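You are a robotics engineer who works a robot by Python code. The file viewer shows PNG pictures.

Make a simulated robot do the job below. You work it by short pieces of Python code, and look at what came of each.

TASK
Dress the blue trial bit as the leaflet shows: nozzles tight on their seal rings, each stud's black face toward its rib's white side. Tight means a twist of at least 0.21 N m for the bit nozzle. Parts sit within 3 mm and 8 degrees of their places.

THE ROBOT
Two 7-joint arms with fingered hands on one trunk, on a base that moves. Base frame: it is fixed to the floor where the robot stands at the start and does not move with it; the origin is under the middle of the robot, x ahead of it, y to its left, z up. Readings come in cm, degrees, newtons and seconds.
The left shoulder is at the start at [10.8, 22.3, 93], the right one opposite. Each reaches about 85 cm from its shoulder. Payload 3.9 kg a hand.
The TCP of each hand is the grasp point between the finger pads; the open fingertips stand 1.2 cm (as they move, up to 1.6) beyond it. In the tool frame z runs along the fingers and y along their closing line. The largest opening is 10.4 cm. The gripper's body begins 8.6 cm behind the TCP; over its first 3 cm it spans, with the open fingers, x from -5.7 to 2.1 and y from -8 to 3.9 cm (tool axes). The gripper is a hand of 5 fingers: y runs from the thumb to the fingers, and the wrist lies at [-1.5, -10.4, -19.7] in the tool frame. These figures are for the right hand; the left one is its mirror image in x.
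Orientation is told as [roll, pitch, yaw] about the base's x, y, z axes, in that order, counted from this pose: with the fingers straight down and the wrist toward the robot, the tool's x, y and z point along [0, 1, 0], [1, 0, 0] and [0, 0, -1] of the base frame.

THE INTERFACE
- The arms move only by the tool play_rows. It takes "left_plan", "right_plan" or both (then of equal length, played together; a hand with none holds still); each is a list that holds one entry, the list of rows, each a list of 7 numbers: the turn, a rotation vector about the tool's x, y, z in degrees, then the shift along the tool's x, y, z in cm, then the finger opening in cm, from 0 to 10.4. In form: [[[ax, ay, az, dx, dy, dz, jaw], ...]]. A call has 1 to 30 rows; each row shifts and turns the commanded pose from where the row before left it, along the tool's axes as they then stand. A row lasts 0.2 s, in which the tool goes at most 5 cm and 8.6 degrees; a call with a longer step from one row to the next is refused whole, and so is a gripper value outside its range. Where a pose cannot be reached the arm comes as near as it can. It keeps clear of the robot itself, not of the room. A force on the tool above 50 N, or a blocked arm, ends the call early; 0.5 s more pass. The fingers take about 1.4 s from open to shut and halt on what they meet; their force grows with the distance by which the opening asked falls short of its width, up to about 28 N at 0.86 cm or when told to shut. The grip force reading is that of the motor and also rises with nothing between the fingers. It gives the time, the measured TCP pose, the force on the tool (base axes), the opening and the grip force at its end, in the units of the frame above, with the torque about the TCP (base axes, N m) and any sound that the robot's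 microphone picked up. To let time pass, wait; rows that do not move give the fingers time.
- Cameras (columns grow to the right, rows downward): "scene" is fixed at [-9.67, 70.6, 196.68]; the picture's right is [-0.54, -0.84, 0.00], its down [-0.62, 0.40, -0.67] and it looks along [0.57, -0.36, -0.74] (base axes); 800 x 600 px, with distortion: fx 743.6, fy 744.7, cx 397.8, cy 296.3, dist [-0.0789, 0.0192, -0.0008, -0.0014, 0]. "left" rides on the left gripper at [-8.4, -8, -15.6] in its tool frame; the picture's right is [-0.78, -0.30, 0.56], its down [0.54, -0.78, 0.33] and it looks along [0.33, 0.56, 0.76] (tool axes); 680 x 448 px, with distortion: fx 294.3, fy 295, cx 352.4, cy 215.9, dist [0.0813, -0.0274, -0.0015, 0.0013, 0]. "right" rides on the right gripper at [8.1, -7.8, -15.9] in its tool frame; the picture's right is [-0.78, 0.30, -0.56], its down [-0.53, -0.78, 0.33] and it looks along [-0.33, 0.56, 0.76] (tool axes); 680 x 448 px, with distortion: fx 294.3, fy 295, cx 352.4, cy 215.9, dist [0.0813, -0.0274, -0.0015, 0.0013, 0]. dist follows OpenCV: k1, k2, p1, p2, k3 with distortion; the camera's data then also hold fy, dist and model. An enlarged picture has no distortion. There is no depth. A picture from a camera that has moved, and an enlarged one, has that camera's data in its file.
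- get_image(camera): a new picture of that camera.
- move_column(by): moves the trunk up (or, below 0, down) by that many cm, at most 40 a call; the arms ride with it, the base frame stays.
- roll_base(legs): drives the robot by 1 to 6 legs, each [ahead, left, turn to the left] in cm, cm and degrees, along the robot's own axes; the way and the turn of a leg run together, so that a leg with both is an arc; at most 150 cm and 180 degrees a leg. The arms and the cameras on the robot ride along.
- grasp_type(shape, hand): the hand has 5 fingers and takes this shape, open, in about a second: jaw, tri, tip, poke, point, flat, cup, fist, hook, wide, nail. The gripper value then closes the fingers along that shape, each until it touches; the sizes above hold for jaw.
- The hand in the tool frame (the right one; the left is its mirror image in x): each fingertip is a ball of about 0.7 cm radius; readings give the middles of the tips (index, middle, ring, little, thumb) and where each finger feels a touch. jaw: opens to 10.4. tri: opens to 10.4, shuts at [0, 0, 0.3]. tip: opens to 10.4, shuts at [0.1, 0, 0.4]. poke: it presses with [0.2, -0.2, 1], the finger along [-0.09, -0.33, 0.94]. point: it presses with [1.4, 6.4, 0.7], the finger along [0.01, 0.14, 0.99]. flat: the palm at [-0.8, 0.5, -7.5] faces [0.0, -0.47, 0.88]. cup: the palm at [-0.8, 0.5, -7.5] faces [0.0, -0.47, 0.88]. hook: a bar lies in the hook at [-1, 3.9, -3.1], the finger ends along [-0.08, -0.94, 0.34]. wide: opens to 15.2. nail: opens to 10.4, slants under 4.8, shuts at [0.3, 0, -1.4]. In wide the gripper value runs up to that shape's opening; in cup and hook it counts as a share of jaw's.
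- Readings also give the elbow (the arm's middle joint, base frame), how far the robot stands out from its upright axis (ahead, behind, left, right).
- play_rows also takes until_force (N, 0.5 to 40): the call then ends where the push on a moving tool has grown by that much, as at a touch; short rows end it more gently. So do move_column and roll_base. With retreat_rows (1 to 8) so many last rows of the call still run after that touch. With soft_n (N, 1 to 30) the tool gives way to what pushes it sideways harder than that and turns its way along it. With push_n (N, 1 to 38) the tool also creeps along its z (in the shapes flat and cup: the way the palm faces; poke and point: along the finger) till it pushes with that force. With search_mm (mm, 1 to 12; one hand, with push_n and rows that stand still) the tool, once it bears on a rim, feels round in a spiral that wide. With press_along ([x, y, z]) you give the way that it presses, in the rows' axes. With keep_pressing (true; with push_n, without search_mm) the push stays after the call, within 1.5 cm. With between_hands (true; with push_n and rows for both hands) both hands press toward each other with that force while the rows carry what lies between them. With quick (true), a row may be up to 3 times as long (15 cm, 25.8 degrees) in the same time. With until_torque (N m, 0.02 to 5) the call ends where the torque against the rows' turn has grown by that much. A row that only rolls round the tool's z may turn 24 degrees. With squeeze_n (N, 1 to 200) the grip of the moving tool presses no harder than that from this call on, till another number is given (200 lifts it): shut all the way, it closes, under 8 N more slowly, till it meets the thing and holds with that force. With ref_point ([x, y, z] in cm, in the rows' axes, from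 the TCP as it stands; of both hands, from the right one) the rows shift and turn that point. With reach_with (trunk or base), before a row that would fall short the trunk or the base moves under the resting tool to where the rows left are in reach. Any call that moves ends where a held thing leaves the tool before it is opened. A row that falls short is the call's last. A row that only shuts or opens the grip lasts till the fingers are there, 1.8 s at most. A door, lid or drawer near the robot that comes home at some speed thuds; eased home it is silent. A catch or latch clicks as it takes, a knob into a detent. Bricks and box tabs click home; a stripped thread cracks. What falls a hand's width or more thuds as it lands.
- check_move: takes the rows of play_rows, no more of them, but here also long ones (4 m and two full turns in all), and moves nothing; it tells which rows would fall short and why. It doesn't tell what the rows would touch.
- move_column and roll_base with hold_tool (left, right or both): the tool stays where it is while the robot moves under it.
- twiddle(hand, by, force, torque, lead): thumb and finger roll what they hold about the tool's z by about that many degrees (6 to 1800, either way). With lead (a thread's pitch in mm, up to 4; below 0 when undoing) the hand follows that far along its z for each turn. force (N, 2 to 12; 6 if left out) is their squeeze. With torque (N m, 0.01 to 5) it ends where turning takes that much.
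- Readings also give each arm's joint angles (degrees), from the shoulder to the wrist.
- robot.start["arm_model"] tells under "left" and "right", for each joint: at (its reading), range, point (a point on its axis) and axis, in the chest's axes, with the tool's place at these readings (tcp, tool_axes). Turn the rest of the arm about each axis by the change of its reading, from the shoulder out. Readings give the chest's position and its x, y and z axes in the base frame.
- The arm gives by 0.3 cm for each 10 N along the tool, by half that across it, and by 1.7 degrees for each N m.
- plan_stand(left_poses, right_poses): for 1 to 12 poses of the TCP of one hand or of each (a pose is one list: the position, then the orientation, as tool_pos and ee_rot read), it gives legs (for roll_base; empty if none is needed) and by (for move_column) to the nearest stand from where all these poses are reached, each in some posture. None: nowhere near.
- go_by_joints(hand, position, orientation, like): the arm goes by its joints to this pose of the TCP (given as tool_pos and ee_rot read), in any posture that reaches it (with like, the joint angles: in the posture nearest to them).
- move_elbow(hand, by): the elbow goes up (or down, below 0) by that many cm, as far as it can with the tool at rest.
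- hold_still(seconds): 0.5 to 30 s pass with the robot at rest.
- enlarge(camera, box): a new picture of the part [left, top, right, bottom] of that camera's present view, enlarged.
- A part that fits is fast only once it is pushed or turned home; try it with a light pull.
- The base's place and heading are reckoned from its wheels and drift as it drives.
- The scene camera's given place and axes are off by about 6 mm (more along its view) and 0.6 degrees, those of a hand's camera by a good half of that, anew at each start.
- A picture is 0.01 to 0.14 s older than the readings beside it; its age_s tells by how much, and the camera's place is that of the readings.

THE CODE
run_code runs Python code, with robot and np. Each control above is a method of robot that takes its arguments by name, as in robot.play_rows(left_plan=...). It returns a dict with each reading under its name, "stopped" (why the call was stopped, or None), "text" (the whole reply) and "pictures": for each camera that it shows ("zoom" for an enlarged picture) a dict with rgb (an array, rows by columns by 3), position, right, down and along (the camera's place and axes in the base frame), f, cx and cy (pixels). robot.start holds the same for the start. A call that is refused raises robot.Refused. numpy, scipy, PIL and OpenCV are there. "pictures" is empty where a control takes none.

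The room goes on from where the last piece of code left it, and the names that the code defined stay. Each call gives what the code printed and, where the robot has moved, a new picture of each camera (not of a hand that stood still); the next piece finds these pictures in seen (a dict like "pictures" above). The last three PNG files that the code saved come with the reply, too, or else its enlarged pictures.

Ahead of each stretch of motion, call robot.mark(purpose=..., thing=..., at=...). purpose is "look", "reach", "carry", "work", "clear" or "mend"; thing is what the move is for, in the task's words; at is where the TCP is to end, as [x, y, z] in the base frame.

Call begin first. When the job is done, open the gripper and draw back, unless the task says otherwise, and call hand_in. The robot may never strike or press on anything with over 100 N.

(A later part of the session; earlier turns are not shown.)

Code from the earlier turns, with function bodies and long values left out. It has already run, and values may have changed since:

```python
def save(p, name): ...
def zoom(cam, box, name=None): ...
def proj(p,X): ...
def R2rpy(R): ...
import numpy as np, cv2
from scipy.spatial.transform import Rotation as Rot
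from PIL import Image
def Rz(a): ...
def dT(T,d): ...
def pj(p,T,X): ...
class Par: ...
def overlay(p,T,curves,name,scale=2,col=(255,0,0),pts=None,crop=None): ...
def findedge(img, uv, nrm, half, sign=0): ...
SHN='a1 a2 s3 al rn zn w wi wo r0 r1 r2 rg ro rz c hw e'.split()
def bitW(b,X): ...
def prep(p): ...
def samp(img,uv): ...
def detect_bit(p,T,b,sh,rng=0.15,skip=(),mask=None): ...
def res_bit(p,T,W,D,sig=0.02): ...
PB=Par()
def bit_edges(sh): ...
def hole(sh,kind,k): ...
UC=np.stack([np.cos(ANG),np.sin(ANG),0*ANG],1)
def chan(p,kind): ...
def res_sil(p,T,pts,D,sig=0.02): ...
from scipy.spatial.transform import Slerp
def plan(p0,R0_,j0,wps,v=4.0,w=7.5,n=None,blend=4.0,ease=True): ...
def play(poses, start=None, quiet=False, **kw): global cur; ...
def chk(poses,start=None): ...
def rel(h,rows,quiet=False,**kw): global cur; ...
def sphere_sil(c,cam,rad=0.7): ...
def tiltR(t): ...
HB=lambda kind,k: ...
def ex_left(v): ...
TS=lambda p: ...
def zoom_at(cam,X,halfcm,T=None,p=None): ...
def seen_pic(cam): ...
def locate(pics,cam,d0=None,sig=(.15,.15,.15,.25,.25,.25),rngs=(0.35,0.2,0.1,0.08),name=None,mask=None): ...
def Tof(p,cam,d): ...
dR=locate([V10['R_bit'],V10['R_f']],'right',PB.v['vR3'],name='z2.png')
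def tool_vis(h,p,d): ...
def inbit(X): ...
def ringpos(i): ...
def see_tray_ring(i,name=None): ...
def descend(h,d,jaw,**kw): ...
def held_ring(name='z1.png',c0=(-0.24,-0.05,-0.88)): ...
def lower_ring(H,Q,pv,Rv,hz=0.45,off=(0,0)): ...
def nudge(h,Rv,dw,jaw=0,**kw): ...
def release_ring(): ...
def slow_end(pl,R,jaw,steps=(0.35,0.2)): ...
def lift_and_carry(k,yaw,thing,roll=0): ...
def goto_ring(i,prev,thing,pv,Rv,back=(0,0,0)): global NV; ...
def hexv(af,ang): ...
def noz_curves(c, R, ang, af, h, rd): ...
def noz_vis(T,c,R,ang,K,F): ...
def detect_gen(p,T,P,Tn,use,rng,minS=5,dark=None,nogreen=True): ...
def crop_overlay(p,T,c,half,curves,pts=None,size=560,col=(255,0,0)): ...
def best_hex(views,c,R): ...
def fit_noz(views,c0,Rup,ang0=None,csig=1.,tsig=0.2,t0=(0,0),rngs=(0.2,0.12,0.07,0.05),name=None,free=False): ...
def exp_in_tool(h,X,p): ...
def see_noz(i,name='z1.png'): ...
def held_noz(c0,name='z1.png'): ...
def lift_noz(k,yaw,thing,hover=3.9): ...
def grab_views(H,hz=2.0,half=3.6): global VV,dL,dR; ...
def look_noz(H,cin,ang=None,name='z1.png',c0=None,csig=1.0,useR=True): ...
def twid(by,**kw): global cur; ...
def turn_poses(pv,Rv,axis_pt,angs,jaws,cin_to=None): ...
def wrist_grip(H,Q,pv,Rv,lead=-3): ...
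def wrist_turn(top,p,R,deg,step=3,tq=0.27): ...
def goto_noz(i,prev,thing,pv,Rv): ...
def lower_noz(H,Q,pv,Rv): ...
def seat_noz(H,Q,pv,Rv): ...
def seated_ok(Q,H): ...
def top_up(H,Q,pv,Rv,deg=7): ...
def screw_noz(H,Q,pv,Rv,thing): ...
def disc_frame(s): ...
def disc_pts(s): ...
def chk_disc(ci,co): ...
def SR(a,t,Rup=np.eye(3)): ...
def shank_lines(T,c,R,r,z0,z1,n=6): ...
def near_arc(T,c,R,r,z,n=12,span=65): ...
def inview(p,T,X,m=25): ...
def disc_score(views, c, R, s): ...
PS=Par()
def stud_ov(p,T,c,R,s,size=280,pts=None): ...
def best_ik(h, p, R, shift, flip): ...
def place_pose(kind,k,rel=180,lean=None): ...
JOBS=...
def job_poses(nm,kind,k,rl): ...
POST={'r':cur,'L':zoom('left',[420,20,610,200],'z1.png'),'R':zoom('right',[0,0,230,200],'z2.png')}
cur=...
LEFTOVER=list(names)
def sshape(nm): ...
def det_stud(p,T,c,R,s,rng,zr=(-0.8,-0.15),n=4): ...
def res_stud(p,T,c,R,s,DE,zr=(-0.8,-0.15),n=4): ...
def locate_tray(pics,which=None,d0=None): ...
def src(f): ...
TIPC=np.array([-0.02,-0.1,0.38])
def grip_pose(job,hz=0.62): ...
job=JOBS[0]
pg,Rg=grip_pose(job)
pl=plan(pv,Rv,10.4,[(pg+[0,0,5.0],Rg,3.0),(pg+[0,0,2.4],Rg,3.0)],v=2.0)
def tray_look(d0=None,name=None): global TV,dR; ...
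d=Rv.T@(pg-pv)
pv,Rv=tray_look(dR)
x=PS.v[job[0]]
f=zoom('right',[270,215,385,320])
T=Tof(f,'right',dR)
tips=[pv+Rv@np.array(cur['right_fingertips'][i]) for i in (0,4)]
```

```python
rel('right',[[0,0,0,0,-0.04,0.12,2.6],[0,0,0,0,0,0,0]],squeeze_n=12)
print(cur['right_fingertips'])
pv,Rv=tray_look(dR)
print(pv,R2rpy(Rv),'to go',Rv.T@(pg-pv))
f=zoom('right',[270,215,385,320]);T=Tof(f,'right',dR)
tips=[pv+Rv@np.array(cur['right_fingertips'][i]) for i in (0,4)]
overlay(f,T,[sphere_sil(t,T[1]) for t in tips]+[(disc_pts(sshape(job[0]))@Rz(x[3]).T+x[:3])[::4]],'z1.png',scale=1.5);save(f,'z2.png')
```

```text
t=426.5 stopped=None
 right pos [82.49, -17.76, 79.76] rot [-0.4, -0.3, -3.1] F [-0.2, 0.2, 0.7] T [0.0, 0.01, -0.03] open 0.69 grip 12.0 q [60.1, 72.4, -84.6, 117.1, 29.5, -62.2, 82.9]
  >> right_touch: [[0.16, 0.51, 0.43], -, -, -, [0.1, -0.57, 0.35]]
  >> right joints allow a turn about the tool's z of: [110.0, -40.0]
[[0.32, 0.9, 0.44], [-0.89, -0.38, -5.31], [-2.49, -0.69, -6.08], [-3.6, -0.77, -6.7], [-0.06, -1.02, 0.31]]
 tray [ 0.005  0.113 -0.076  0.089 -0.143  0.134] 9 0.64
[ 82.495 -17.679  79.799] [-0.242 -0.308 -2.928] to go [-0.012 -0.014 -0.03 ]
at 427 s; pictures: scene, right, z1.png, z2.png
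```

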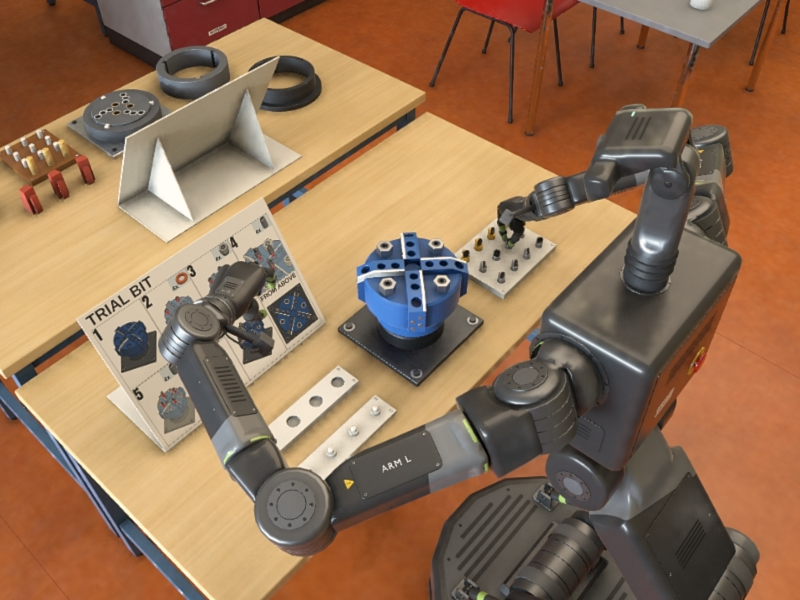

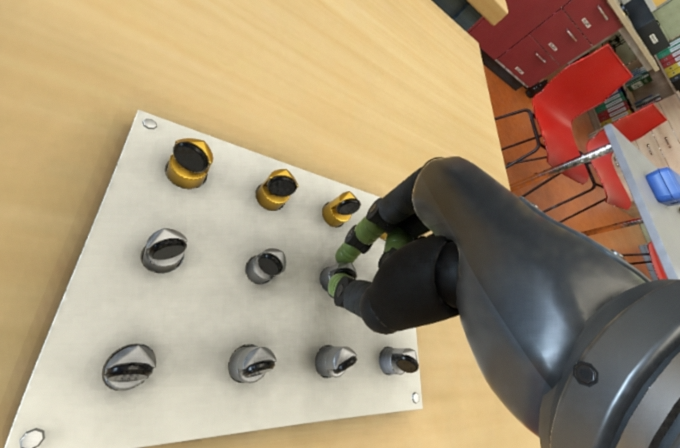

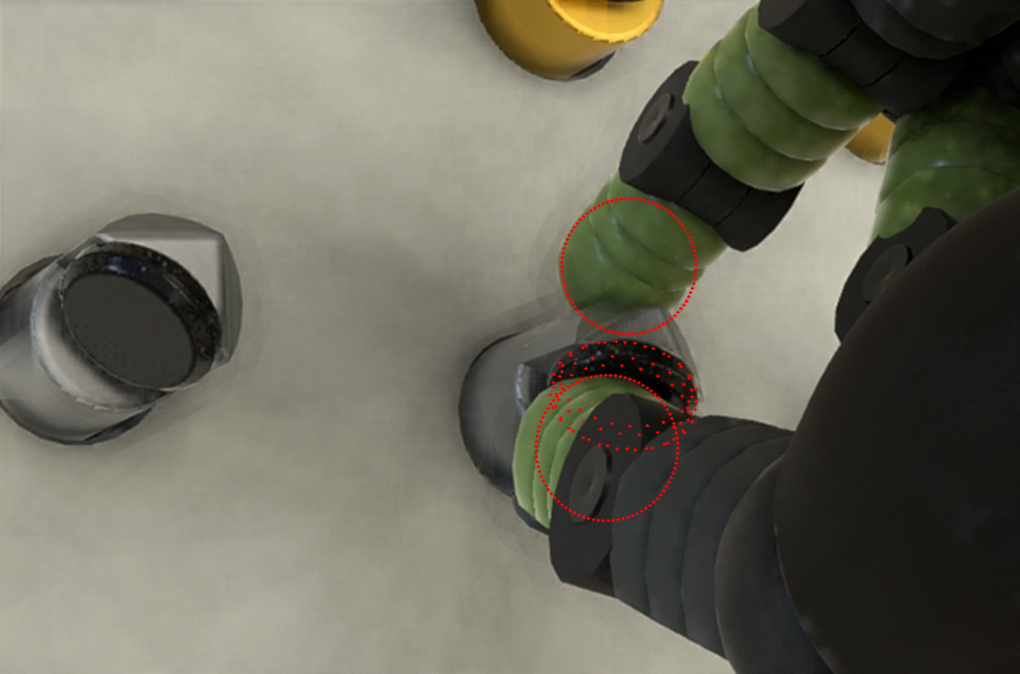

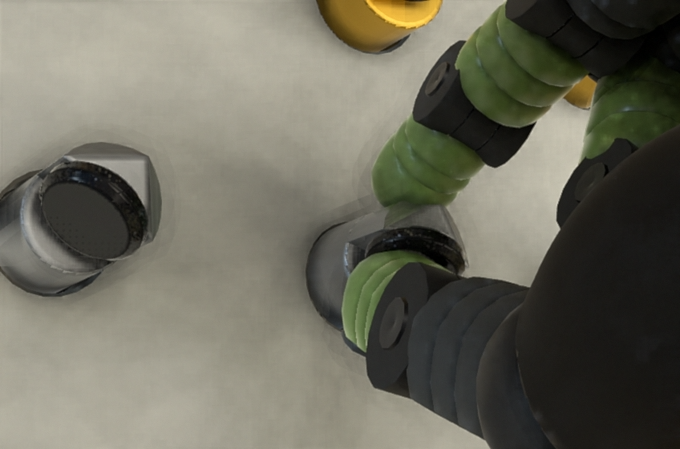

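```python
H=HB(1,1);print(H)
robot.mark(purpose='carry',thing='first inner grey stud',at=[float(H[0]),float(H[1]),float(H[2]+1.3)])
cin0=Rv.T@(x[:3]-pv);Rin0=Rv.T@Rz(x[3]);print(cin0)
up=Rv.T@np.array([0,0,1.])
rel('right',[[0,0,0,*(up*s),0] for s in (0.4,0.7,0.9,0.8)])
print(cur['right_fingertips'])
LEFTOVER.remove(job[0])
pv,Rv=tray_look(dR)
f=zoom('right',[270,215,385,320]);T=Tof(f,'right',dR)
s=sshape(job[0]);c=pv+Rv@cin0;R=Rv@Rin0
overlay(f,T,[(disc_pts(s)@R.T+c)[::4],(UC*s[0])[::3]@R.T+c,shank_lines(T,c,R,s[0],-2.3,0,12)[0],(UC*s[0]-[0,0,2.3])[::3]@R.T+c],'z1.png',scale=1.5);save(f,'z2.png')
g=zoom_at('scene',c,4);save(g,'z3.png')
```

```text
[76.134 16.868 94.968]
[-0.027 -0.339  0.968]
t=427.8 stopped=None
 right pos [82.58, -17.68, 82.55] rot [-0.4, -0.3, -3.1] F [-0.6, 0.1, -1.1] T [0.01, 0.0, 0.02] open 0.68 grip 11.7 q [62.5, 74.1, -82.6, 119.7, 33.5, -64.8, 80.2]
  >> right_touch: [[0.23, 0.52, 0.44], -, -, -, [0.11, -0.57, 0.39]]
  >> right joints allow a turn about the tool's z of: [110.0, -220.0]
[[0.32, 0.9, 0.44], [-0.86, -0.28, -5.92], [-2.53, -0.5, -6.53], [-3.69, -0.5, -7.1], [0.1, -1.24, 0.29]]
 tray [ 0.021  0.192 -0.091  0.101 -0.098  0.089] 12 0.63
at 428 s; pictures: scene, right, z1.png, z2.png, z3.png
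```

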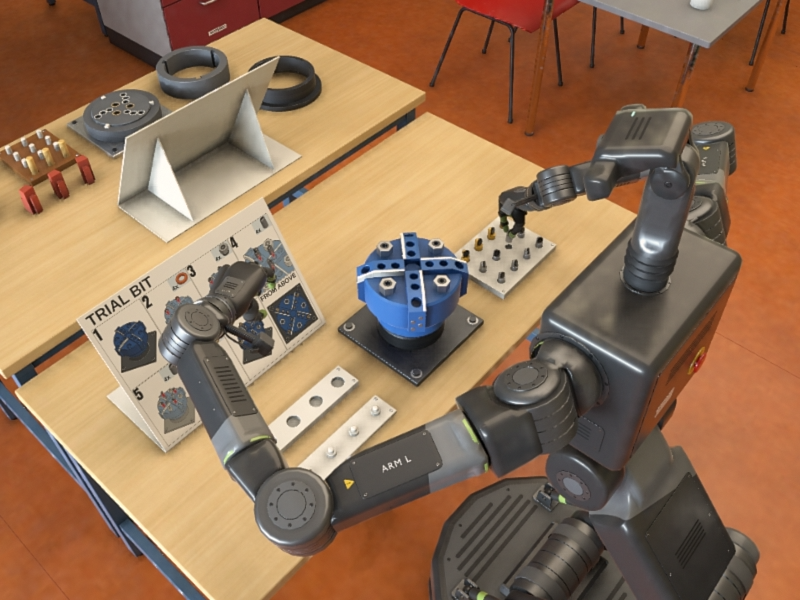

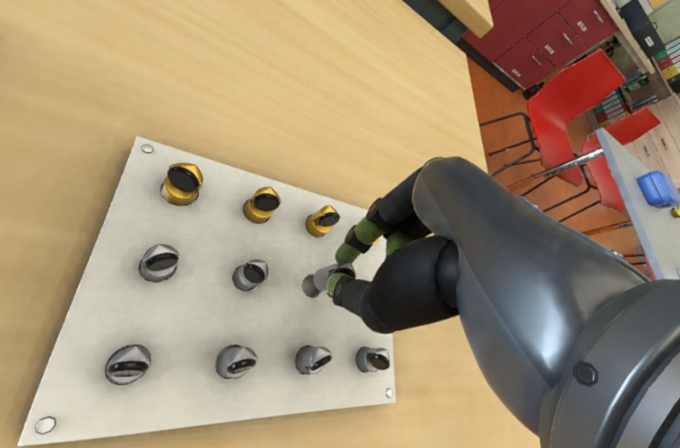

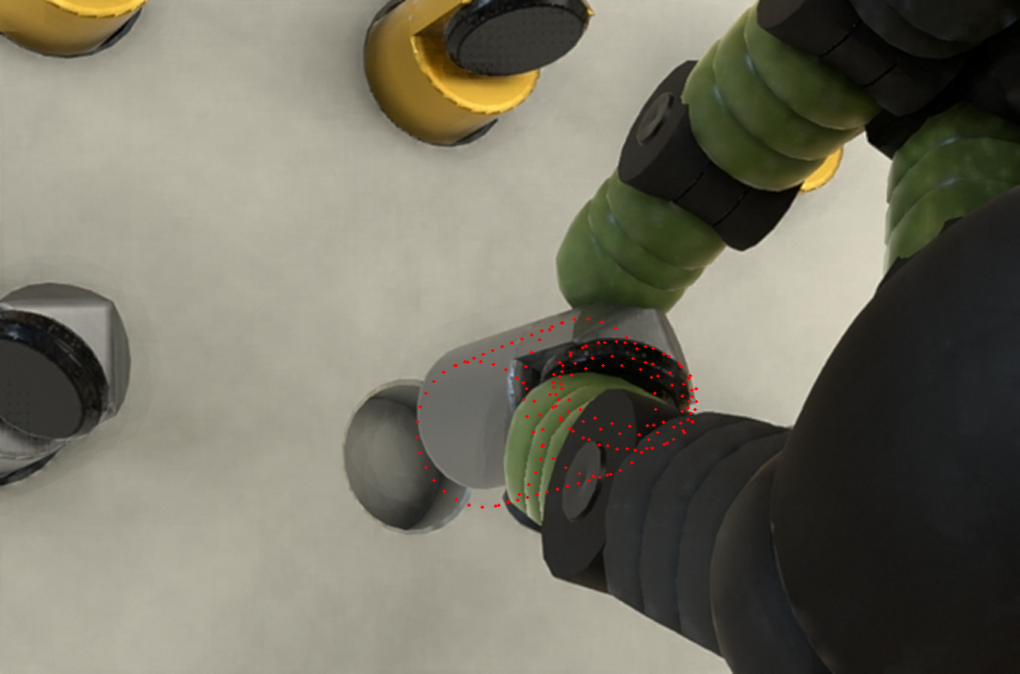

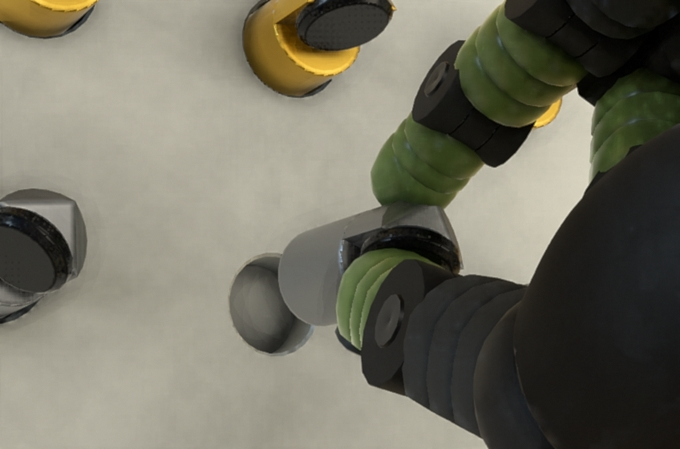

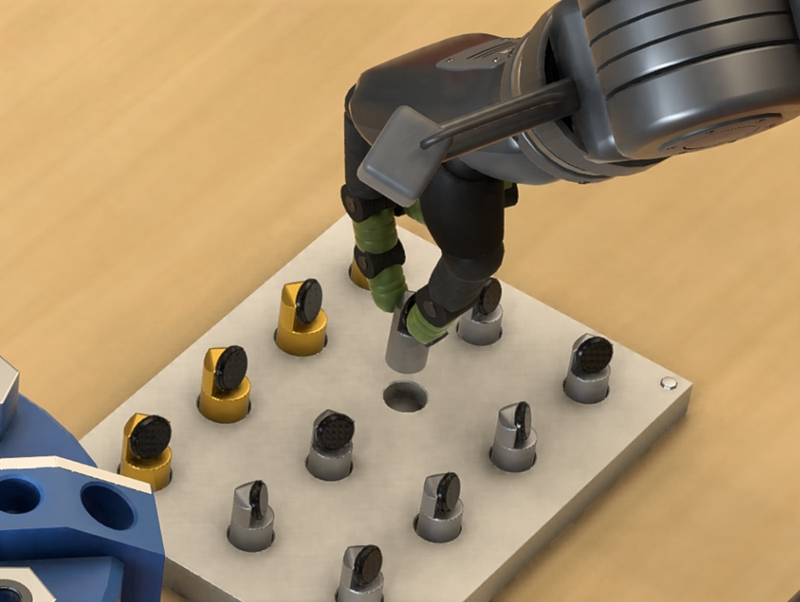

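```python
code=r'''
SL={'m':dict(r=0.785,L=2.2),'g':dict(r=0.92,L=2.3)}
def skey(nm): return 'g' if nm[0]=='g' else 'm'
def finger_caps(pv,Rv,tips):
    ti,tt=np.array(tips[0]),np.array(tips[4]);C=[]
    C.append((tt,tt+[0,-1.6,-1.5],0.82));C.append((tt+[0,-1.0,-0.9],tt+[-0.3,-3.6,-4.2],1.15));C.append((tt+[-0.3,-3.2,-4.2],np.array([-0.5,-4.0,-9]),2.0))
    C.append((ti,ti+[0,0.9,-2.0],0.74));C.append((ti+[0,0.8,-1.8],ti+[0,2.0,-5.0],1.05))
    return [(pv+Rv@a,pv+Rv@b,r) for a,b,r in C]
def hidden(T,P,caps):
    P=np.atleast_2d(P);o=T[1];d=P-o;L=np.linalg.norm(d,axis=1);d=d/L[:,None];m=np.zeros(len(P),bool)
    for a,b,r in caps:
        for s in np.linspace(0,1,8):
            c=a+(b-a)*s;t=d@(c-o);q=np.linalg.norm(o+d*t[:,None]-c,axis=1);m|=(q<r)&(t-np.sqrt(np.maximum(r*r-q*q,0))<L-0.05)
    return m
def stud_edges(T,c,R,r,L,zlow=None):
    # shank outline, lower rim, outline of the head's back, rim of the ledge
    v=R.T@(T[1]-c);d=np.hypot(v[0],v[1]);b=np.arctan2(v[1],v[0]);al=np.arccos(min(1,r/d));zs=np.r_[np.linspace(-L+0.25,-0.12,10),np.linspace(0.1,0.6,3)]
    P=[];Tn=[];K=[];Z=np.array([0,0,1.])
    for s in (1,-1):
        a=b+s*al;P+=[[r*np.cos(a),r*np.sin(a),z] for z in zs];Tn+=[Z]*len(zs);K+=[0 if z<0 else (1 if np.cos(a)<-0.25 else -1) for z in zs]
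    for z,k in ((-L,2),(0,3)):
        for a in b+np.radians(np.linspace(-70,70,14)):
            P.append([r*np.cos(a),r*np.sin(a),z]);Tn.append([-np.sin(a),np.cos(a),0]);K.append(k if k==2 or np.cos(a)>0.3 else -1)
    P=np.array(P);K=np.array(K)
    if zlow is not None: K[P[:,2]<zlow]=-1
    return P@R.T+c,np.array(Tn,float)@R.T,K
def det_disc(p,T,c,R,s,rng,caps,n=48):
    prep(p);pts=disc_pts(s)@R.T+c;a=np.arange(n)*2*np.pi/n;nr=np.stack([np.cos(a),np.sin(a)],1);uv,z=pj(p,T,pts);j=(uv@nr.T).argmax(0);q=uv[j]
    ppc=p['f']/np.median(z);o,st,ok=findedge(chan(p,'dk'),q,nr,max(2,rng*ppc),-1);ok&=st>4;e=q+o[:,None]*nr
    ci,co=samp(p['_c'],e-0.07*ppc*nr),samp(p['_c'],e+0.07*ppc*nr)
    ok&=(ci.max(1)<80)&(co.max(1)>ci.max(1)+22)&~((co[:,1]>co[:,0]*1.12)&(co[:,1]>co[:,2]*1.35))&(ci[:,2]<ci[:,0]+22)&~hidden(T,pts[j],caps)
    # outline points that lie behind the head are not seen
    X=(pts[j]-c)@R;cam=(T[1]-c)@R;d=cam-X;d/=np.linalg.norm(d,axis=1)[:,None];ta=np.tan(np.radians(s[5]));x0=s[1]-s[4]/2/np.cos(np.radians(s[5]))+s[2]*ta;hid=np.zeros(n,bool)
    for t in np.arange(0.1,1.8,0.08):
        Y=X+d*t;rr=np.hypot(Y[:,0],Y[:,1]);hid|=(rr<s[0]-0.03)&((Y[:,2]<0)|((Y[:,0]<x0-Y[:,2]*ta-0.02)&(Y[:,2]<s[2]+s[3]*0.85+0.45*(Y[:,0]+0.25))))
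    ok&=~hid
    return dict(uv=e[ok],nr=nr[ok])
def fit_stud(views,c0,R0,nm,caps=(),csig=0.3,tsig=6,asig=8,zlow=None,freeL=False,rngs=(0.22,0.15,0.09,0.06),name=None,use_ledge=False):
    s=sshape(nm);k=skey(nm);Q=Par();Q.add('c',c0,csig);Q.add('t',[0,0],tsig);Q.add('a',[0],asig);Q.add('L',[SL[k]['L']],0.3 if freeL else 1e-3);Q.add('r',[SL[k]['r']],0.03 if freeL else 1e-3)
    RR=lambda v:R0@tiltR(v['t'])@Rz(v['a'][0])
    for rng in rngs:
        R=RR(Q.v);Ds=[]
        for p,T in views:
            P,Tn,K=stud_edges(T,Q.v['c'],R,Q.v['r'][0],Q.v['L'][0],zlow);use=(K>=0)&~hidden(T,P,caps)
            if not use_ledge: use&=K!=3
            E=detect_gen(p,T,P,Tn,use,rng,minS=3.5,nogreen=False)
            Ds.append((det_disc(p,T,Q.v['c'],R,s,rng,caps),E))
        sg=max(0.03,rng*0.25)
        def f(v):
            R=RR(v);dp=disc_pts(s)@R.T+v['c']
            return np.concatenate([np.r_[res_sil(p,T,dp,D,sg),res_bit(p,T,stud_edges(T,v['c'],R,v['r'][0],v['L'][0])[0],E,sg) if len(E['idx']) else []] for (p,T),(D,E) in zip(views,Ds)])
        o=Q.solve(f,max_nfev=15)
    R=RR(Q.v);Q.R=R;Q.c=Q.v['c'];Q.n=[(len(D['uv']),len(E['idx'])) for D,E in Ds];Q.rms=float(np.std(o.fun)) if len(o.fun) else 0;Q.ims=[]
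    for (p,T),(D,E) in zip(views,Ds):
        P,Tn,K=stud_edges(T,Q.c,R,Q.v['r'][0],Q.v['L'][0],zlow)
        Q.ims.append(crop_overlay(p,T,Q.c-R[:,2]*0.4,2.6,[(disc_pts(s)@R.T+Q.c)[::5],P[K>=0]],list(D['uv'])+list(E['uv']),size=520))
    if name: Image.fromarray(np.hstack(Q.ims)).save(name)
    return Q
'''
open('vlib9.py','w').write(code);exec(code)
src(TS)
caps=finger_caps(pv,Rv,cur['right_fingertips'])
Tg=TS(g)
# line the scene view up on the studs still in the tray
Qs=Par();Qs.add('d',np.zeros(6),[1e-3,1e-3,1e-3,.2,.2,.05])
for rng in (0.3,0.2,0.1):
    it=[(nm,det_stud(g,dT(Tg,Qs.v['d']),PS.v[nm][:3],Rz(PS.v[nm][3]),sshape(nm),rng)) for nm in ('g0','g1','g2','m0','m1','f1','f2','f3')]
    Qs.solve(lambda v:np.concatenate([res_stud(g,dT(Tg,v['d']),PS.v[nm][:3],Rz(PS.v[nm][3]),sshape(nm),DE) for nm,DE in it]))
print(Qs.v['d'])
Q=fit_stud([(f,T),(g,dT(Tg,Qs.v['d']))],c,R,job[0],caps,freeL=True,name='z1.png')
print(Q.n,Q.rms,Q.v,Q.sd);print('in tool',Rv.T@(Q.c-pv),Rv.T@Q.R)
```

```text
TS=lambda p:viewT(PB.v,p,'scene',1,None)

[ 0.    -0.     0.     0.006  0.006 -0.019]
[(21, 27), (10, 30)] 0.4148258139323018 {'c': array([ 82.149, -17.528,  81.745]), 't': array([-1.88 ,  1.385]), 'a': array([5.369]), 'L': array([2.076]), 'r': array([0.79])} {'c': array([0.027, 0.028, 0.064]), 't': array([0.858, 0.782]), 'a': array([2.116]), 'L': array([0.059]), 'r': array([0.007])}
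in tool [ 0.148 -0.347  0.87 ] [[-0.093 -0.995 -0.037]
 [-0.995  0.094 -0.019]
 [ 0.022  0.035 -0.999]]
at 428 s; pictures: z1.png
```

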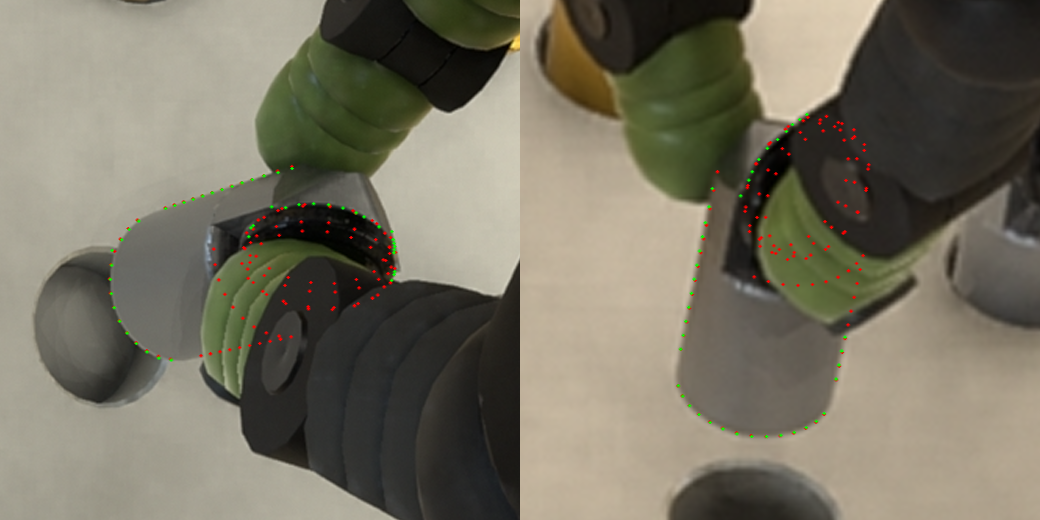

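```python
SL['m']=dict(r=0.79,L=2.08)
print(dict(zip(SHN,np.round(PB.v['sh'][:18],3))))
def hole_frame(kind,k):
    c,n=hole(PB.v['sh'],kind,k);c=bitW(PB.v['bit'],c);n=Rz(PB.v['bit'][3])@n;fx=Rz(PB.v['bit'][3]+90*k+90)@[1,0,0]
    return c,np.stack([fx,np.cross(n,fx),n],1)
def tool_for(job,cin,Rin,gap):
    H,RH=hole_frame(job[1],job[2]);Rt=RH@Rin.T;c=H+RH[:,2]*(gap+SL[skey(job[0])]['L']);return c-Rt@cin,Rt
def carry_plan(job,pv,Rv,cin,Rin,gap=1.0,zc=102.0):
    pt,Rt=tool_for(job,cin,Rin,gap);H,RH=hole_frame(job[1],job[2]);sl=Slerp([0,1],Rot.from_matrix([Rv,Rt]));Rm=lambda s:sl(s).as_matrix()
    top=pt+RH[:,2]*max(1.5,(zc-pt[2]))/RH[2,2]
    d=top-pv;w1=pv+[d[0]*0.1,d[1]*0.1,7];w2=pv+[d[0]*0.4,d[1]*0.4,0];w2[2]=zc+0.5
    return plan(pv,Rv,0,[(w1,Rm(0.15),0,4),(w2,Rm(0.55),0,7),(top,Rt,0,2.5),(pt+RH[:,2]*0.5,Rt,0)],v=3.5,w=7.5)+[(pt+RH[:,2]*0.18,Rt,0),(pt,Rt,0)]
cin=Rv.T@(Q.c-pv);Rin=Rv.T@Q.R
pl=carry_plan(job,pv,Rv,cin,Rin);print(len(pl),np.round([p[0] for p in pl],1),R2rpy(pl[-1][1]));print(chk({'right':pl},{'right':(pv,Rv)}))
```

```text
{'a1': np.float64(3.061), 'a2': np.float64(5.759), 's3': np.float64(1.779), 'al': np.float64(25.055), 'rn': np.float64(7.2), 'zn': np.float64(-1.398), 'w': np.float64(1.55), 'wi': np.float64(1.135), 'wo': np.float64(1.644), 'r0': np.float64(1.68), 'r1': np.float64(7.497), 'r2': np.float64(10.72), 'rg': np.float64(0.816), 'ro': np.float64(0.969), 'rz': np.float64(1.287), 'c': np.float64(0.127), 'hw': np.float64(1.249), 'e': np.float64(-0.002)}
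17 [[ 82.4 -17.1  83.9]
 [ 82.2 -15.9  86.4]
 [ 81.9 -14.2  89.3]
 [ 81.5 -12.2  92.2]
 [ 81.1 -10.1  94.8]
 [ 80.7  -8.   97.5]
 [ 80.3  -5.4  99.9]
 [ 79.8  -2.5 101.5]
 [ 79.2   0.9 102.3]
 [ 78.6   4.2 102.3]
 [ 78.    7.6 102.2]
 [ 77.4  11.  102.1]
 [ 76.8  14.4 102. ]
 [ 76.4  16.6 100.8]
 [ 76.4  16.6  99.4]
 [ 76.4  16.6  99.1]
 [ 76.4  16.6  98.9]] [ -2.122   1.077 -33.358]
every row is in reach
at 428 s; pictures: scene
```

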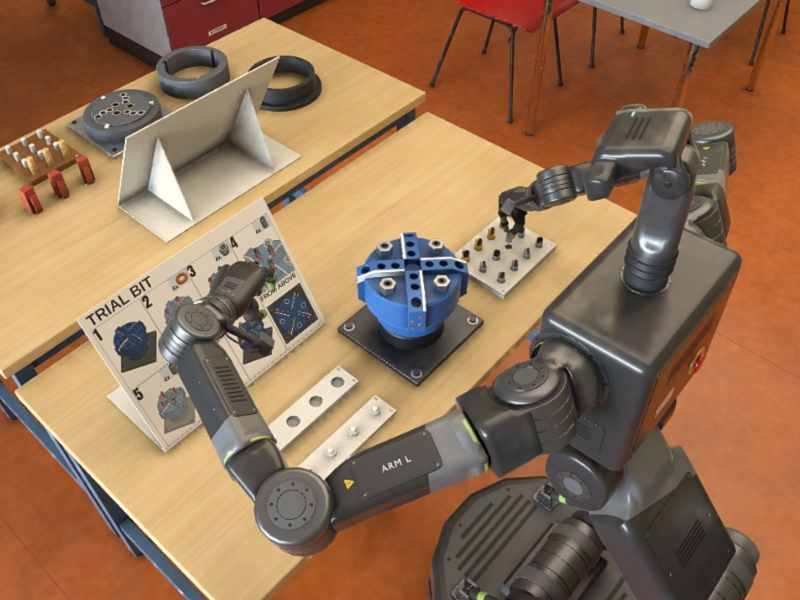

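```python
play({'right':pl},{'right':(pv,Rv)})
dL=np.array(POST['dL']);dS=np.zeros(6)
def locate_scene(pics,d0):
    Q=Par();Q.add('d',d0,[1e-3,1e-3,0.3,.1,.1,.03]);b=PB.v['bit'];sh=PB.v['sh'];W=bitW(b,bit_edges(sh)[0])
    for rng in (0.25,0.12,0.08):
        Ds=[detect_bit(p,dT(TS(p),Q.v['d']),b,sh,rng) for p in pics]
        o=Q.solve(lambda v:np.concatenate([res_bit(p,dT(TS(p),v['d']),W,D,max(0.03,rng*0.3)) for p,D in zip(pics,Ds)]),max_nfev=15)
    print(' scene',Q.v['d'],[len(D['idx']) for D in Ds],round(float(np.std(o.fun)),2));return Q.v['d']
def bit_box(cam,pad=6):
    p=seen_pic(cam);uv=proj(p,bitW(PB.v['bit'],bit_edges(PB.v['sh'])[0]));H_,W_=p['rgb'].shape[:2]
    return [int(max(0,uv[:,0].min()-pad)),int(max(0,uv[:,1].min()-pad)),int(min(W_,uv[:,0].max()+pad)),int(min(H_,uv[:,1].max()+pad))]
def bit_views(X,first=False):
    global dR,dL,dS,BV
    bb=bit_box('right');bb[2]=min(bb[2],400)
    BV={'R':zoom('right',[270,215,385,320]),'Rb':zoom('right',bb),'L':zoom_at('left',X,3),'Lb':zoom('left',[445,45,660,215]),'S':zoom_at('scene',X,3)}
    dR=locate([BV['Rb'],BV['R']],'right',None if first else dR);dL=locate([BV['Lb'],BV['L']],'left',dL,rngs=(0.25,0.15,0.1,0.08));dS=locate_scene([BV['S']],dS)
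    vs=[(BV['R'],Tof(BV['R'],'right',dR)),(BV['L'],Tof(BV['L'],'left',dL)),(BV['S'],dT(TS(BV['S']),dS))]
    return vs,*tool_vis('right',BV['R'],dR)
def stud_report(job,Q):
    H,RH=hole_frame(job[1],job[2]);L=SL[skey(job[0])]['L'];b=RH.T@(Q.c-Q.R[:,2]*L-H);Rr=RH.T@Q.R;w=Rot.from_matrix(Rr).as_rotvec(degrees=True)
    print(' fit',Q.n,round(Q.rms,2),'foot-hole',b,'ledge-hole',RH.T@(Q.c-H),'rot',w,'sd',Q.sd['c'],Q.sd['a']);return b,w
def look_held(job,first=False,zlow=None,name='z1.png',**kw):
    global pv,Rv,cin,Rin,Q,VS
    H,RH=hole_frame(job[1],job[2]);VS,pv,Rv=bit_views(H+RH[:,2]*2,first);caps=finger_caps(pv,Rv,cur['right_fingertips'])
    c0=pv+Rv@cin;h=(c0-H)@RH[:,2]
    Q=fit_stud(VS,c0,Rv@Rin,job[0],caps,zlow=(-h+0.1) if h<SL[skey(job[0])]['L']+0.1 else None,name=name,**kw)
    old=(cin,Rin);cin=Rv.T@(Q.c-pv);Rin=Rv.T@Q.R
    print(' in tool',cin,'moved',cin-old[0],Rot.from_matrix(old[1].T@Rin).as_rotvec(degrees=True));return stud_report(job,Q)
look_held(job,True,freeL=True);print(Q.v['L'],Q.v['r'],pv,cur['right_fingertips']);save(BV['Lb'],'z2.png')
```

```text
t=431.6 stopped=None
 right pos [76.66, 16.79, 98.84] rot [-2.2, 1.0, -33.1] F [0.5, -0.4, -1.4] T [-0.01, 0.0, 0.02] open 0.56 grip 12.3 q [111.1, 3.8, -106.1, 90.0, 83.1, -101.3, 130.6]
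  >> right_touch: [[0.33, 0.59, 0.44], -, -, -, [0.26, -0.6, 0.44]]
  >> right joints allow a turn about the tool's z of: [70.0, -260.0]
 locate right [ 0.007  0.238 -0.087  0.001 -0.149 -0.033] [237, 82] 0.4
 locate left [ 0.055 -0.115 -0.131  0.032 -0.012  0.034] [276, 131] 0.4
 scene [-0.     0.     0.029  0.001 -0.005 -0.002] [303] 0.21
 in tool [ 0.326 -0.339  0.943] moved [0.178 0.008 0.073] [  0.287   2.7   -11.488]
 fit [(23, 25), (4, 26), (0, 17)] 0.46 foot-hole [-0.169 -0.333  0.9  ] ledge-hole [-0.071 -0.358  2.978] rot [  0.431   2.748 -11.078] sd [0.011 0.026 0.057] [2.2]
[2.124] [0.791] [76.506 16.715 98.895] [[0.32, 0.9, 0.44], [-0.86, -0.28, -5.92], [-2.48, -0.37, -6.52], [-3.69, -0.5, -7.1], [0.48, -1.14, 0.39]]
at 432 s; pictures: scene, right, z1.png, z2.png
```

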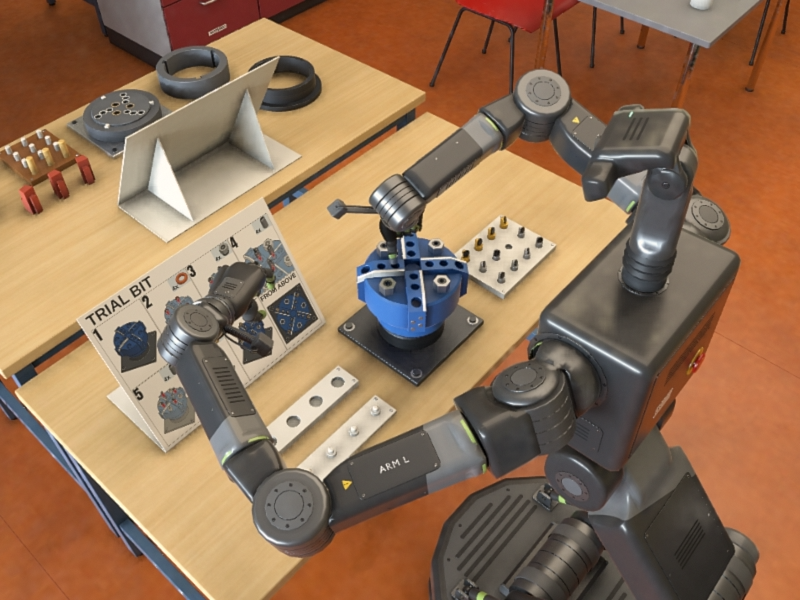

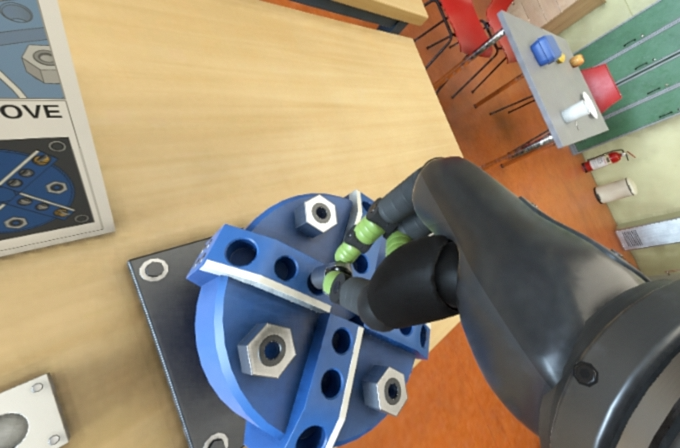

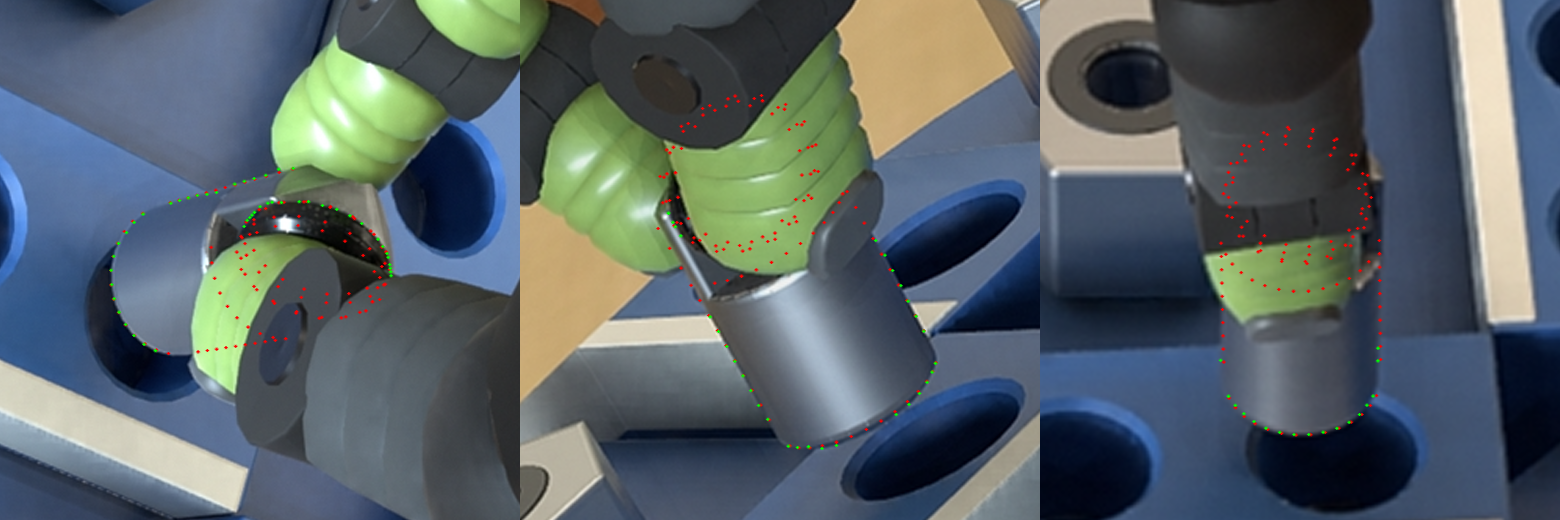

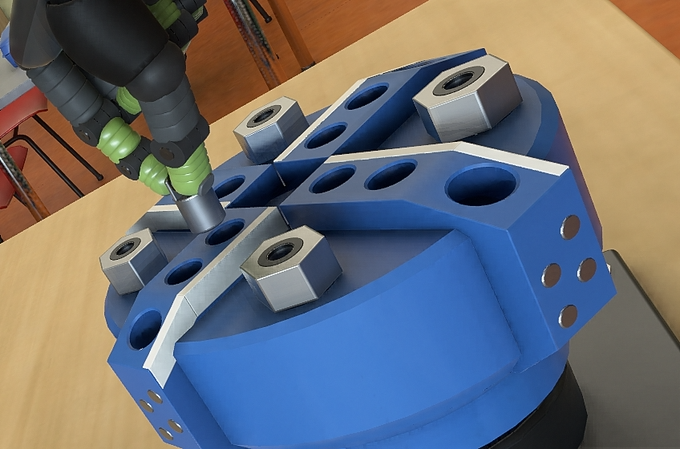

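```python
def pocket_edges(T,c,R,r,x0,rake,s,zs=np.linspace(0.08,0.75,8)):
    ta=np.tan(np.radians(rake));P=[];Tn=[];V=[];cam=(T[1]-c)@R;dc,dn,du=disc_frame(s)
    for sg in (1,-1):
        for z in zs:
            x=x0-z*ta;y=sg*np.sqrt(r*r-x*x);X=np.array([x,y,z]);d=cam-X;d/=np.linalg.norm(d)
            vis=(d@np.array([x,y,0])/r>0.2)
            for t in np.arange(0.03,1.5,0.05):
                Y=X+d*t-dc
                if abs(Y@dn)<s[4]/2+0.03 and np.linalg.norm(Y-(Y@dn)*dn)<s[3]+0.03: vis=False;break
            P.append(X);Tn.append([-ta,x*ta/y,1]);V.append(vis)
    return np.array(P)@R.T+c,np.array(Tn)@R.T,np.array(V)
# profile of edge strength against the pocket's offset, over the tray studs
Tt=[(p,Tof(p,'right',np.array([0.021,0.192,-0.091,0.101,-0.098,0.089]))) for p in TV+[f]]+[(g,dT(Tg,Qs.v['d']))]
ims=[]
for key in 'mg':
    res=[]
    for x0 in np.arange(-0.15,0.45,0.03):
        sc=[]
        for p,T in Tt:
            for nm in LEFTOVER:
                if skey(nm)!=key: continue
                x=PS.v[nm]
                if not inview(p,T,x[:3],40): continue
                P,Tn,V=pocket_edges(T,x[:3],Rz(x[3]),SL[key]['r'],x0,17,sshape(nm))
                if V.sum()<3: continue
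                uv,z=pj(p,T,P[V]);t=pj(p,T,P[V]+0.01*Tn[V])[0]-uv;t/=np.linalg.norm(t,axis=1)[:,None];nr=np.stack([-t[:,1],t[:,0]],1);prep(p)
                sc.append(np.linalg.norm(samp(p['_c'],uv+nr)-samp(p['_c'],uv-nr),axis=1).mean())
        res.append((round(x0,2),round(float(np.mean(sc)),1),len(sc)))
    print(key,res)
for nm,(p,T) in [('m1',Tt[0]),('g2',Tt[0]),('g1',Tt[0]),('f2',Tt[2]),('f1',Tt[4]),('m0',Tt[4])]:
    x=PS.v[nm];P,Tn,V=pocket_edges(T,x[:3],Rz(x[3]),SL[skey(nm)]['r'],0.2,17,sshape(nm))
    ims.append(crop_overlay(p,T,x[:3]+[0,0,.4],1.7,[P[V]] if V.any() else [],size=450))
Image.fromarray(np.vstack([np.hstack(ims[:3]),np.hstack(ims[3:])])).save('z1.png')
```

```text
m [(np.float64(-0.15), 5.7, 9), (np.float64(-0.12), 6.9, 9), (np.float64(-0.09), 12.7, 10), (np.float64(-0.06), 12.0, 10), (np.float64(-0.03), 20.3, 11), (np.float64(0.0), 22.9, 11), (np.float64(0.03), 25.5, 11), (np.float64(0.06), 27.6, 11), (np.float64(0.09), 27.7, 11), (np.float64(0.12), 27.4, 11), (np.float64(0.15), 26.1, 11), (np.float64(0.18), 24.8, 11), (np.float64(0.21), 22.3, 11), (np.float64(0.24), 18.7, 11), (np.float64(0.27), 15.6, 11), (np.float64(0.3), 12.6, 11), (np.float64(0.33), 11.9, 11), (np.float64(0.36), 12.0, 11), (np.float64(0.39), 12.7, 10), (np.float64(0.42), 11.2, 10)]
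g [(np.float64(-0.15), 7.1, 7), (np.float64(-0.12), 8.0, 7), (np.float64(-0.09), 9.5, 7), (np.float64(-0.06), 11.4, 7), (np.float64(-0.03), 14.4, 7), (np.float64(0.0), 19.4, 7), (np.float64(0.03), 24.0, 7), (np.float64(0.06), 26.2, 7), (np.float64(0.09), 25.7, 9), (np.float64(0.12), 23.6, 9), (np.float64(0.15), 22.6, 9), (np.float64(0.18), 20.4, 9), (np.float64(0.21), 18.9, 9), (np.float64(0.24), 17.2, 9), (np.float64(0.27), 17.1, 9), (np.float64(0.3), 16.7, 9), (np.float64(0.33), 15.9, 9), (np.float64(0.36), 19.7, 10), (np.float64(0.39), 19.6, 10), (np.float64(0.42), 20.4, 10)]
at 432 s; pictures: z1.png
```

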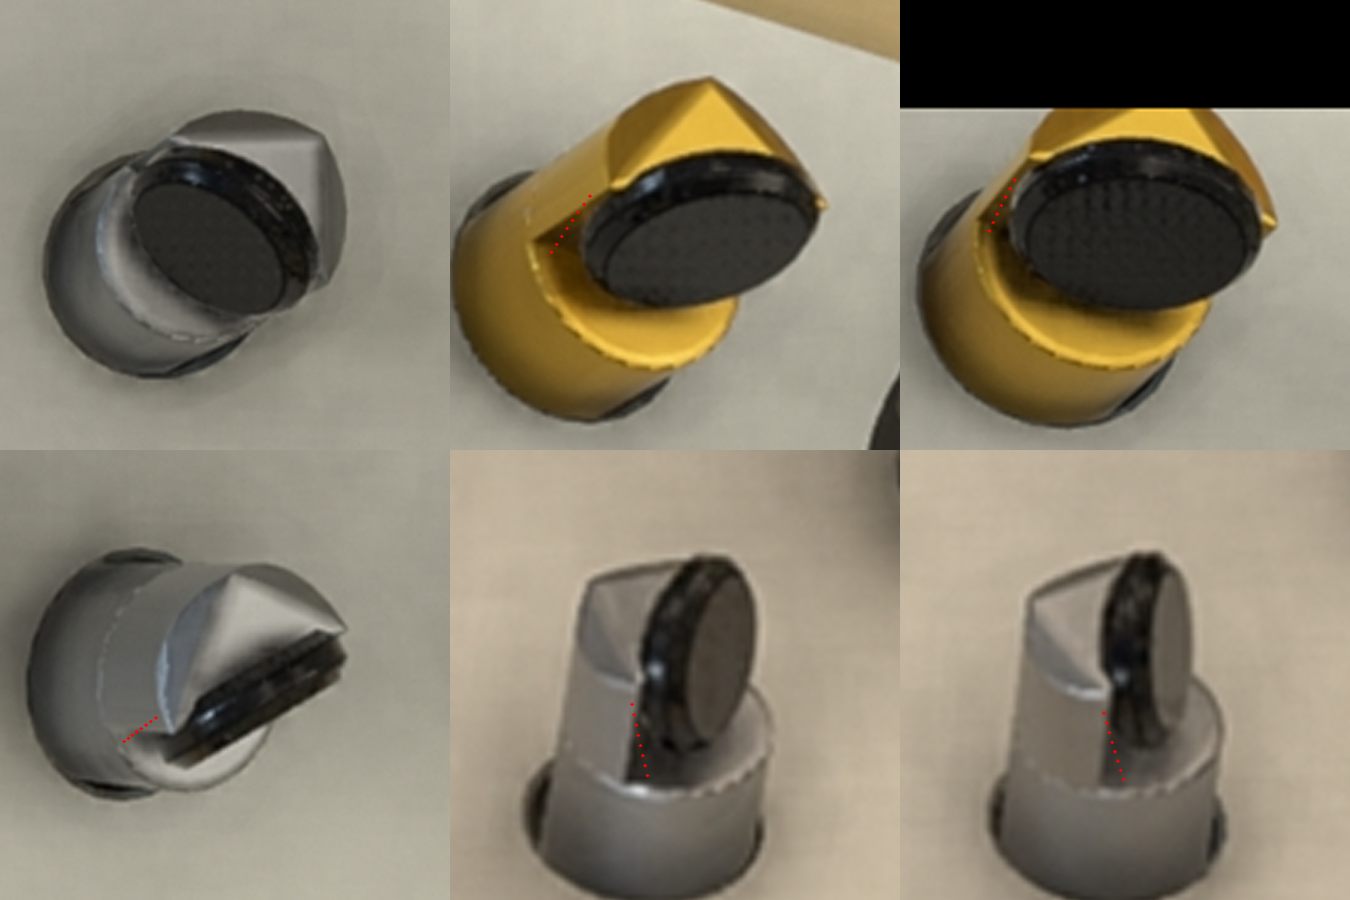

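```python
for key in 'mg':
    res=[]
    for x0 in np.arange(-0.15,0.16,0.03):
        sc=[]
        for p,T in Tt:
            for nm in LEFTOVER:
                if skey(nm)!=key: continue
                x=PS.v[nm]
                if not inview(p,T,x[:3],40): continue
                P,Tn,V=pocket_edges(T,x[:3],Rz(x[3]),SL[key]['r'],x0,0,sshape(nm),np.linspace(.08,.55,6))
                if V.sum()<3: continue
                uv,z=pj(p,T,P[V]);t=pj(p,T,P[V]+0.01*Tn[V])[0]-uv;t/=np.linalg.norm(t,axis=1)[:,None];nr=np.stack([-t[:,1],t[:,0]],1);prep(p)
                sc.append(np.linalg.norm(samp(p['_c'],uv+nr)-samp(p['_c'],uv-nr),axis=1).mean())
        res.append((round(float(x0),2),round(float(np.mean(sc)),1),len(sc)))
    print(key,res)
code=open('vlib9.py').read()
code=code.replace("""    P=np.array(P);K=np.array(K)
""","""    for sg in (1,-1):
        for z in np.linspace(0.08,0.58,8):
            P.append([X0W,sg*r,z]);Tn.append(Z);K.append(4 if sg*(v[1]-sg*r)/np.linalg.norm(v)>0.2 else -1)
    P=np.array(P);K=np.array(K)
""").replace("SL={'m':dict(r=0.785,L=2.2),'g':dict(r=0.92,L=2.3)}","X0W=-0.01").replace("use_ledge=False","use_ledge=True")
open('vlib9.py','w').write(code);exec(code)
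caps=finger_caps(pv,Rv,cur['right_fingertips'])
Q=fit_stud(VS,Q.c,Q.R,job[0],caps,freeL=True,name='z1.png',rngs=(0.12,0.09,0.06,0.06));stud_report(job,Q);print(Q.v['L'],Q.v['r'])
for i in range(2):
    Q2=fit_stud(VS[i:i+1],Q.c,Q.R,job[0],caps,rngs=(0.09,0.06,0.06),csig=0.02,tsig=0.5);stud_report(job,Q2)
```

```text
m [(-0.15, 13.3, 10), (-0.12, 20.0, 11), (-0.09, 20.4, 11), (-0.06, 27.1, 11), (-0.03, 36.9, 11), (0.0, 42.6, 11), (0.03, 42.0, 11), (0.06, 32.8, 11), (0.09, 22.7, 11), (0.12, 12.3, 11), (0.15, 8.0, 11)]
g [(-0.15, 9.3, 7), (-0.12, 13.8, 7), (-0.09, 20.5, 7), (-0.06, 31.2, 7), (-0.03, 43.2, 7), (0.0, 46.3, 9), (0.03, 32.8, 9), (0.06, 18.4, 9), (0.09, 12.5, 9), (0.12, 11.5, 9), (0.15, 10.8, 9)]
 fit [(20, 34), (0, 42), (0, 18)] 0.53 foot-hole [-0.166 -0.36   0.614] ledge-hole [-0.153 -0.272  2.692] rot [-2.437  0.215 -6.546] sd [0.008 0.015 0.031] [1.3]
[1.87] [0.781]
 fit [(21, 25)] 0.46 foot-hole [-0.163 -0.345  0.615] ledge-hole [-0.153 -0.267  2.693] rot [-2.166  0.159 -6.6  ] sd [0.008 0.014 0.017] [1.335]
 fit [(0, 41)] 0.53 foot-hole [-0.167 -0.364  0.608] ledge-hole [-0.147 -0.268  2.685] rot [-2.664  0.413 -6.17 ] sd [0.011 0.017 0.012] [2.114]
at 432 s; pictures: z1.png
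```

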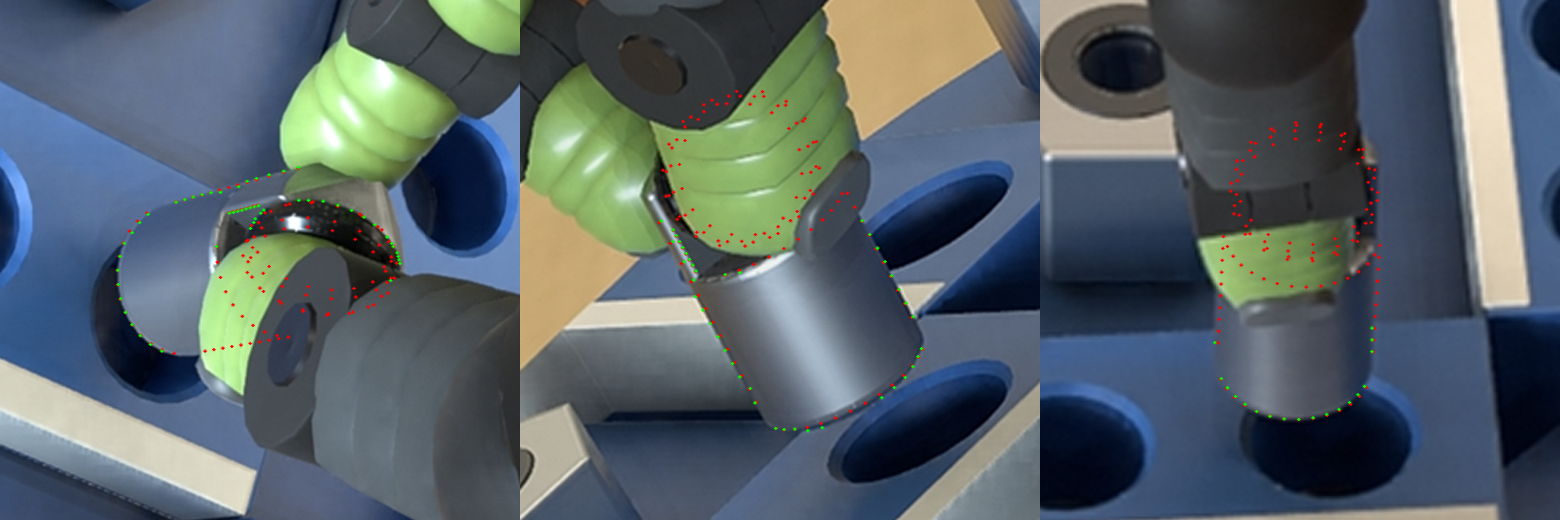

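```python
code=open('vlib9.py').read()
old=code[code.index("    for z,k in ((-L,2),(0,3)):"):code.index("    for sg in (1,-1):\n        for z in np.linspace(0.08")]
new='''    low=np.arctan2(v[2]+L,d)<np.radians(40)
    for z,k,rr,sp in ((-L,2,r-CHF,50) if low else (-L+CHF,2,r,70),(-0.02,3,r-0.02,70)):
        for a in b+np.radians(np.linspace(-sp,sp,14)):
            P.append([rr*np.cos(a),rr*np.sin(a),z]);Tn.append([-np.sin(a),np.cos(a),0]);K.append(k if k==2 or np.cos(a)>0.3 else -1)
'''
code=code.replace(old,new).replace("X0W=-0.01","X0W=0.0;CHF=0.1");open('vlib9.py','w').write(code);exec(code)
SL['m']=dict(r=0.785,L=1.95)
Q=fit_stud(VS,Q.c,Q.R,job[0],caps,freeL=True,rngs=(0.15,0.12,0.09,0.06,0.06));stud_report(job,Q);print(Q.v['L'],Q.v['r'])
ims=[]
for p,T in VS[:2]:
    P,Tn,K=stud_edges(T,Q.c,Q.R,Q.v['r'][0],Q.v['L'][0]);ims.append(crop_overlay(p,T,Q.c-Q.R[:,2]*0.4,1.9,[(disc_pts(sshape(job[0]))@Q.R.T+Q.c)[::5],P[K>=0]],size=800))
Image.fromarray(np.hstack(ims)).save('z1.png');print(Rv.T@(Q.c-pv))
```

```text
fit [(19, 35), (0, 46), (0, 18)] 0.48 foot-hole [-0.146 -0.371  0.727] ledge-hole [-0.151 -0.264  2.674] rot [-3.13  -0.367 -7.582] sd [0.008 0.014 0.027] [1.286]
[1.919] [0.787]
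[ 0.252 -0.246  1.248]
at 432 s; pictures: z1.png
```

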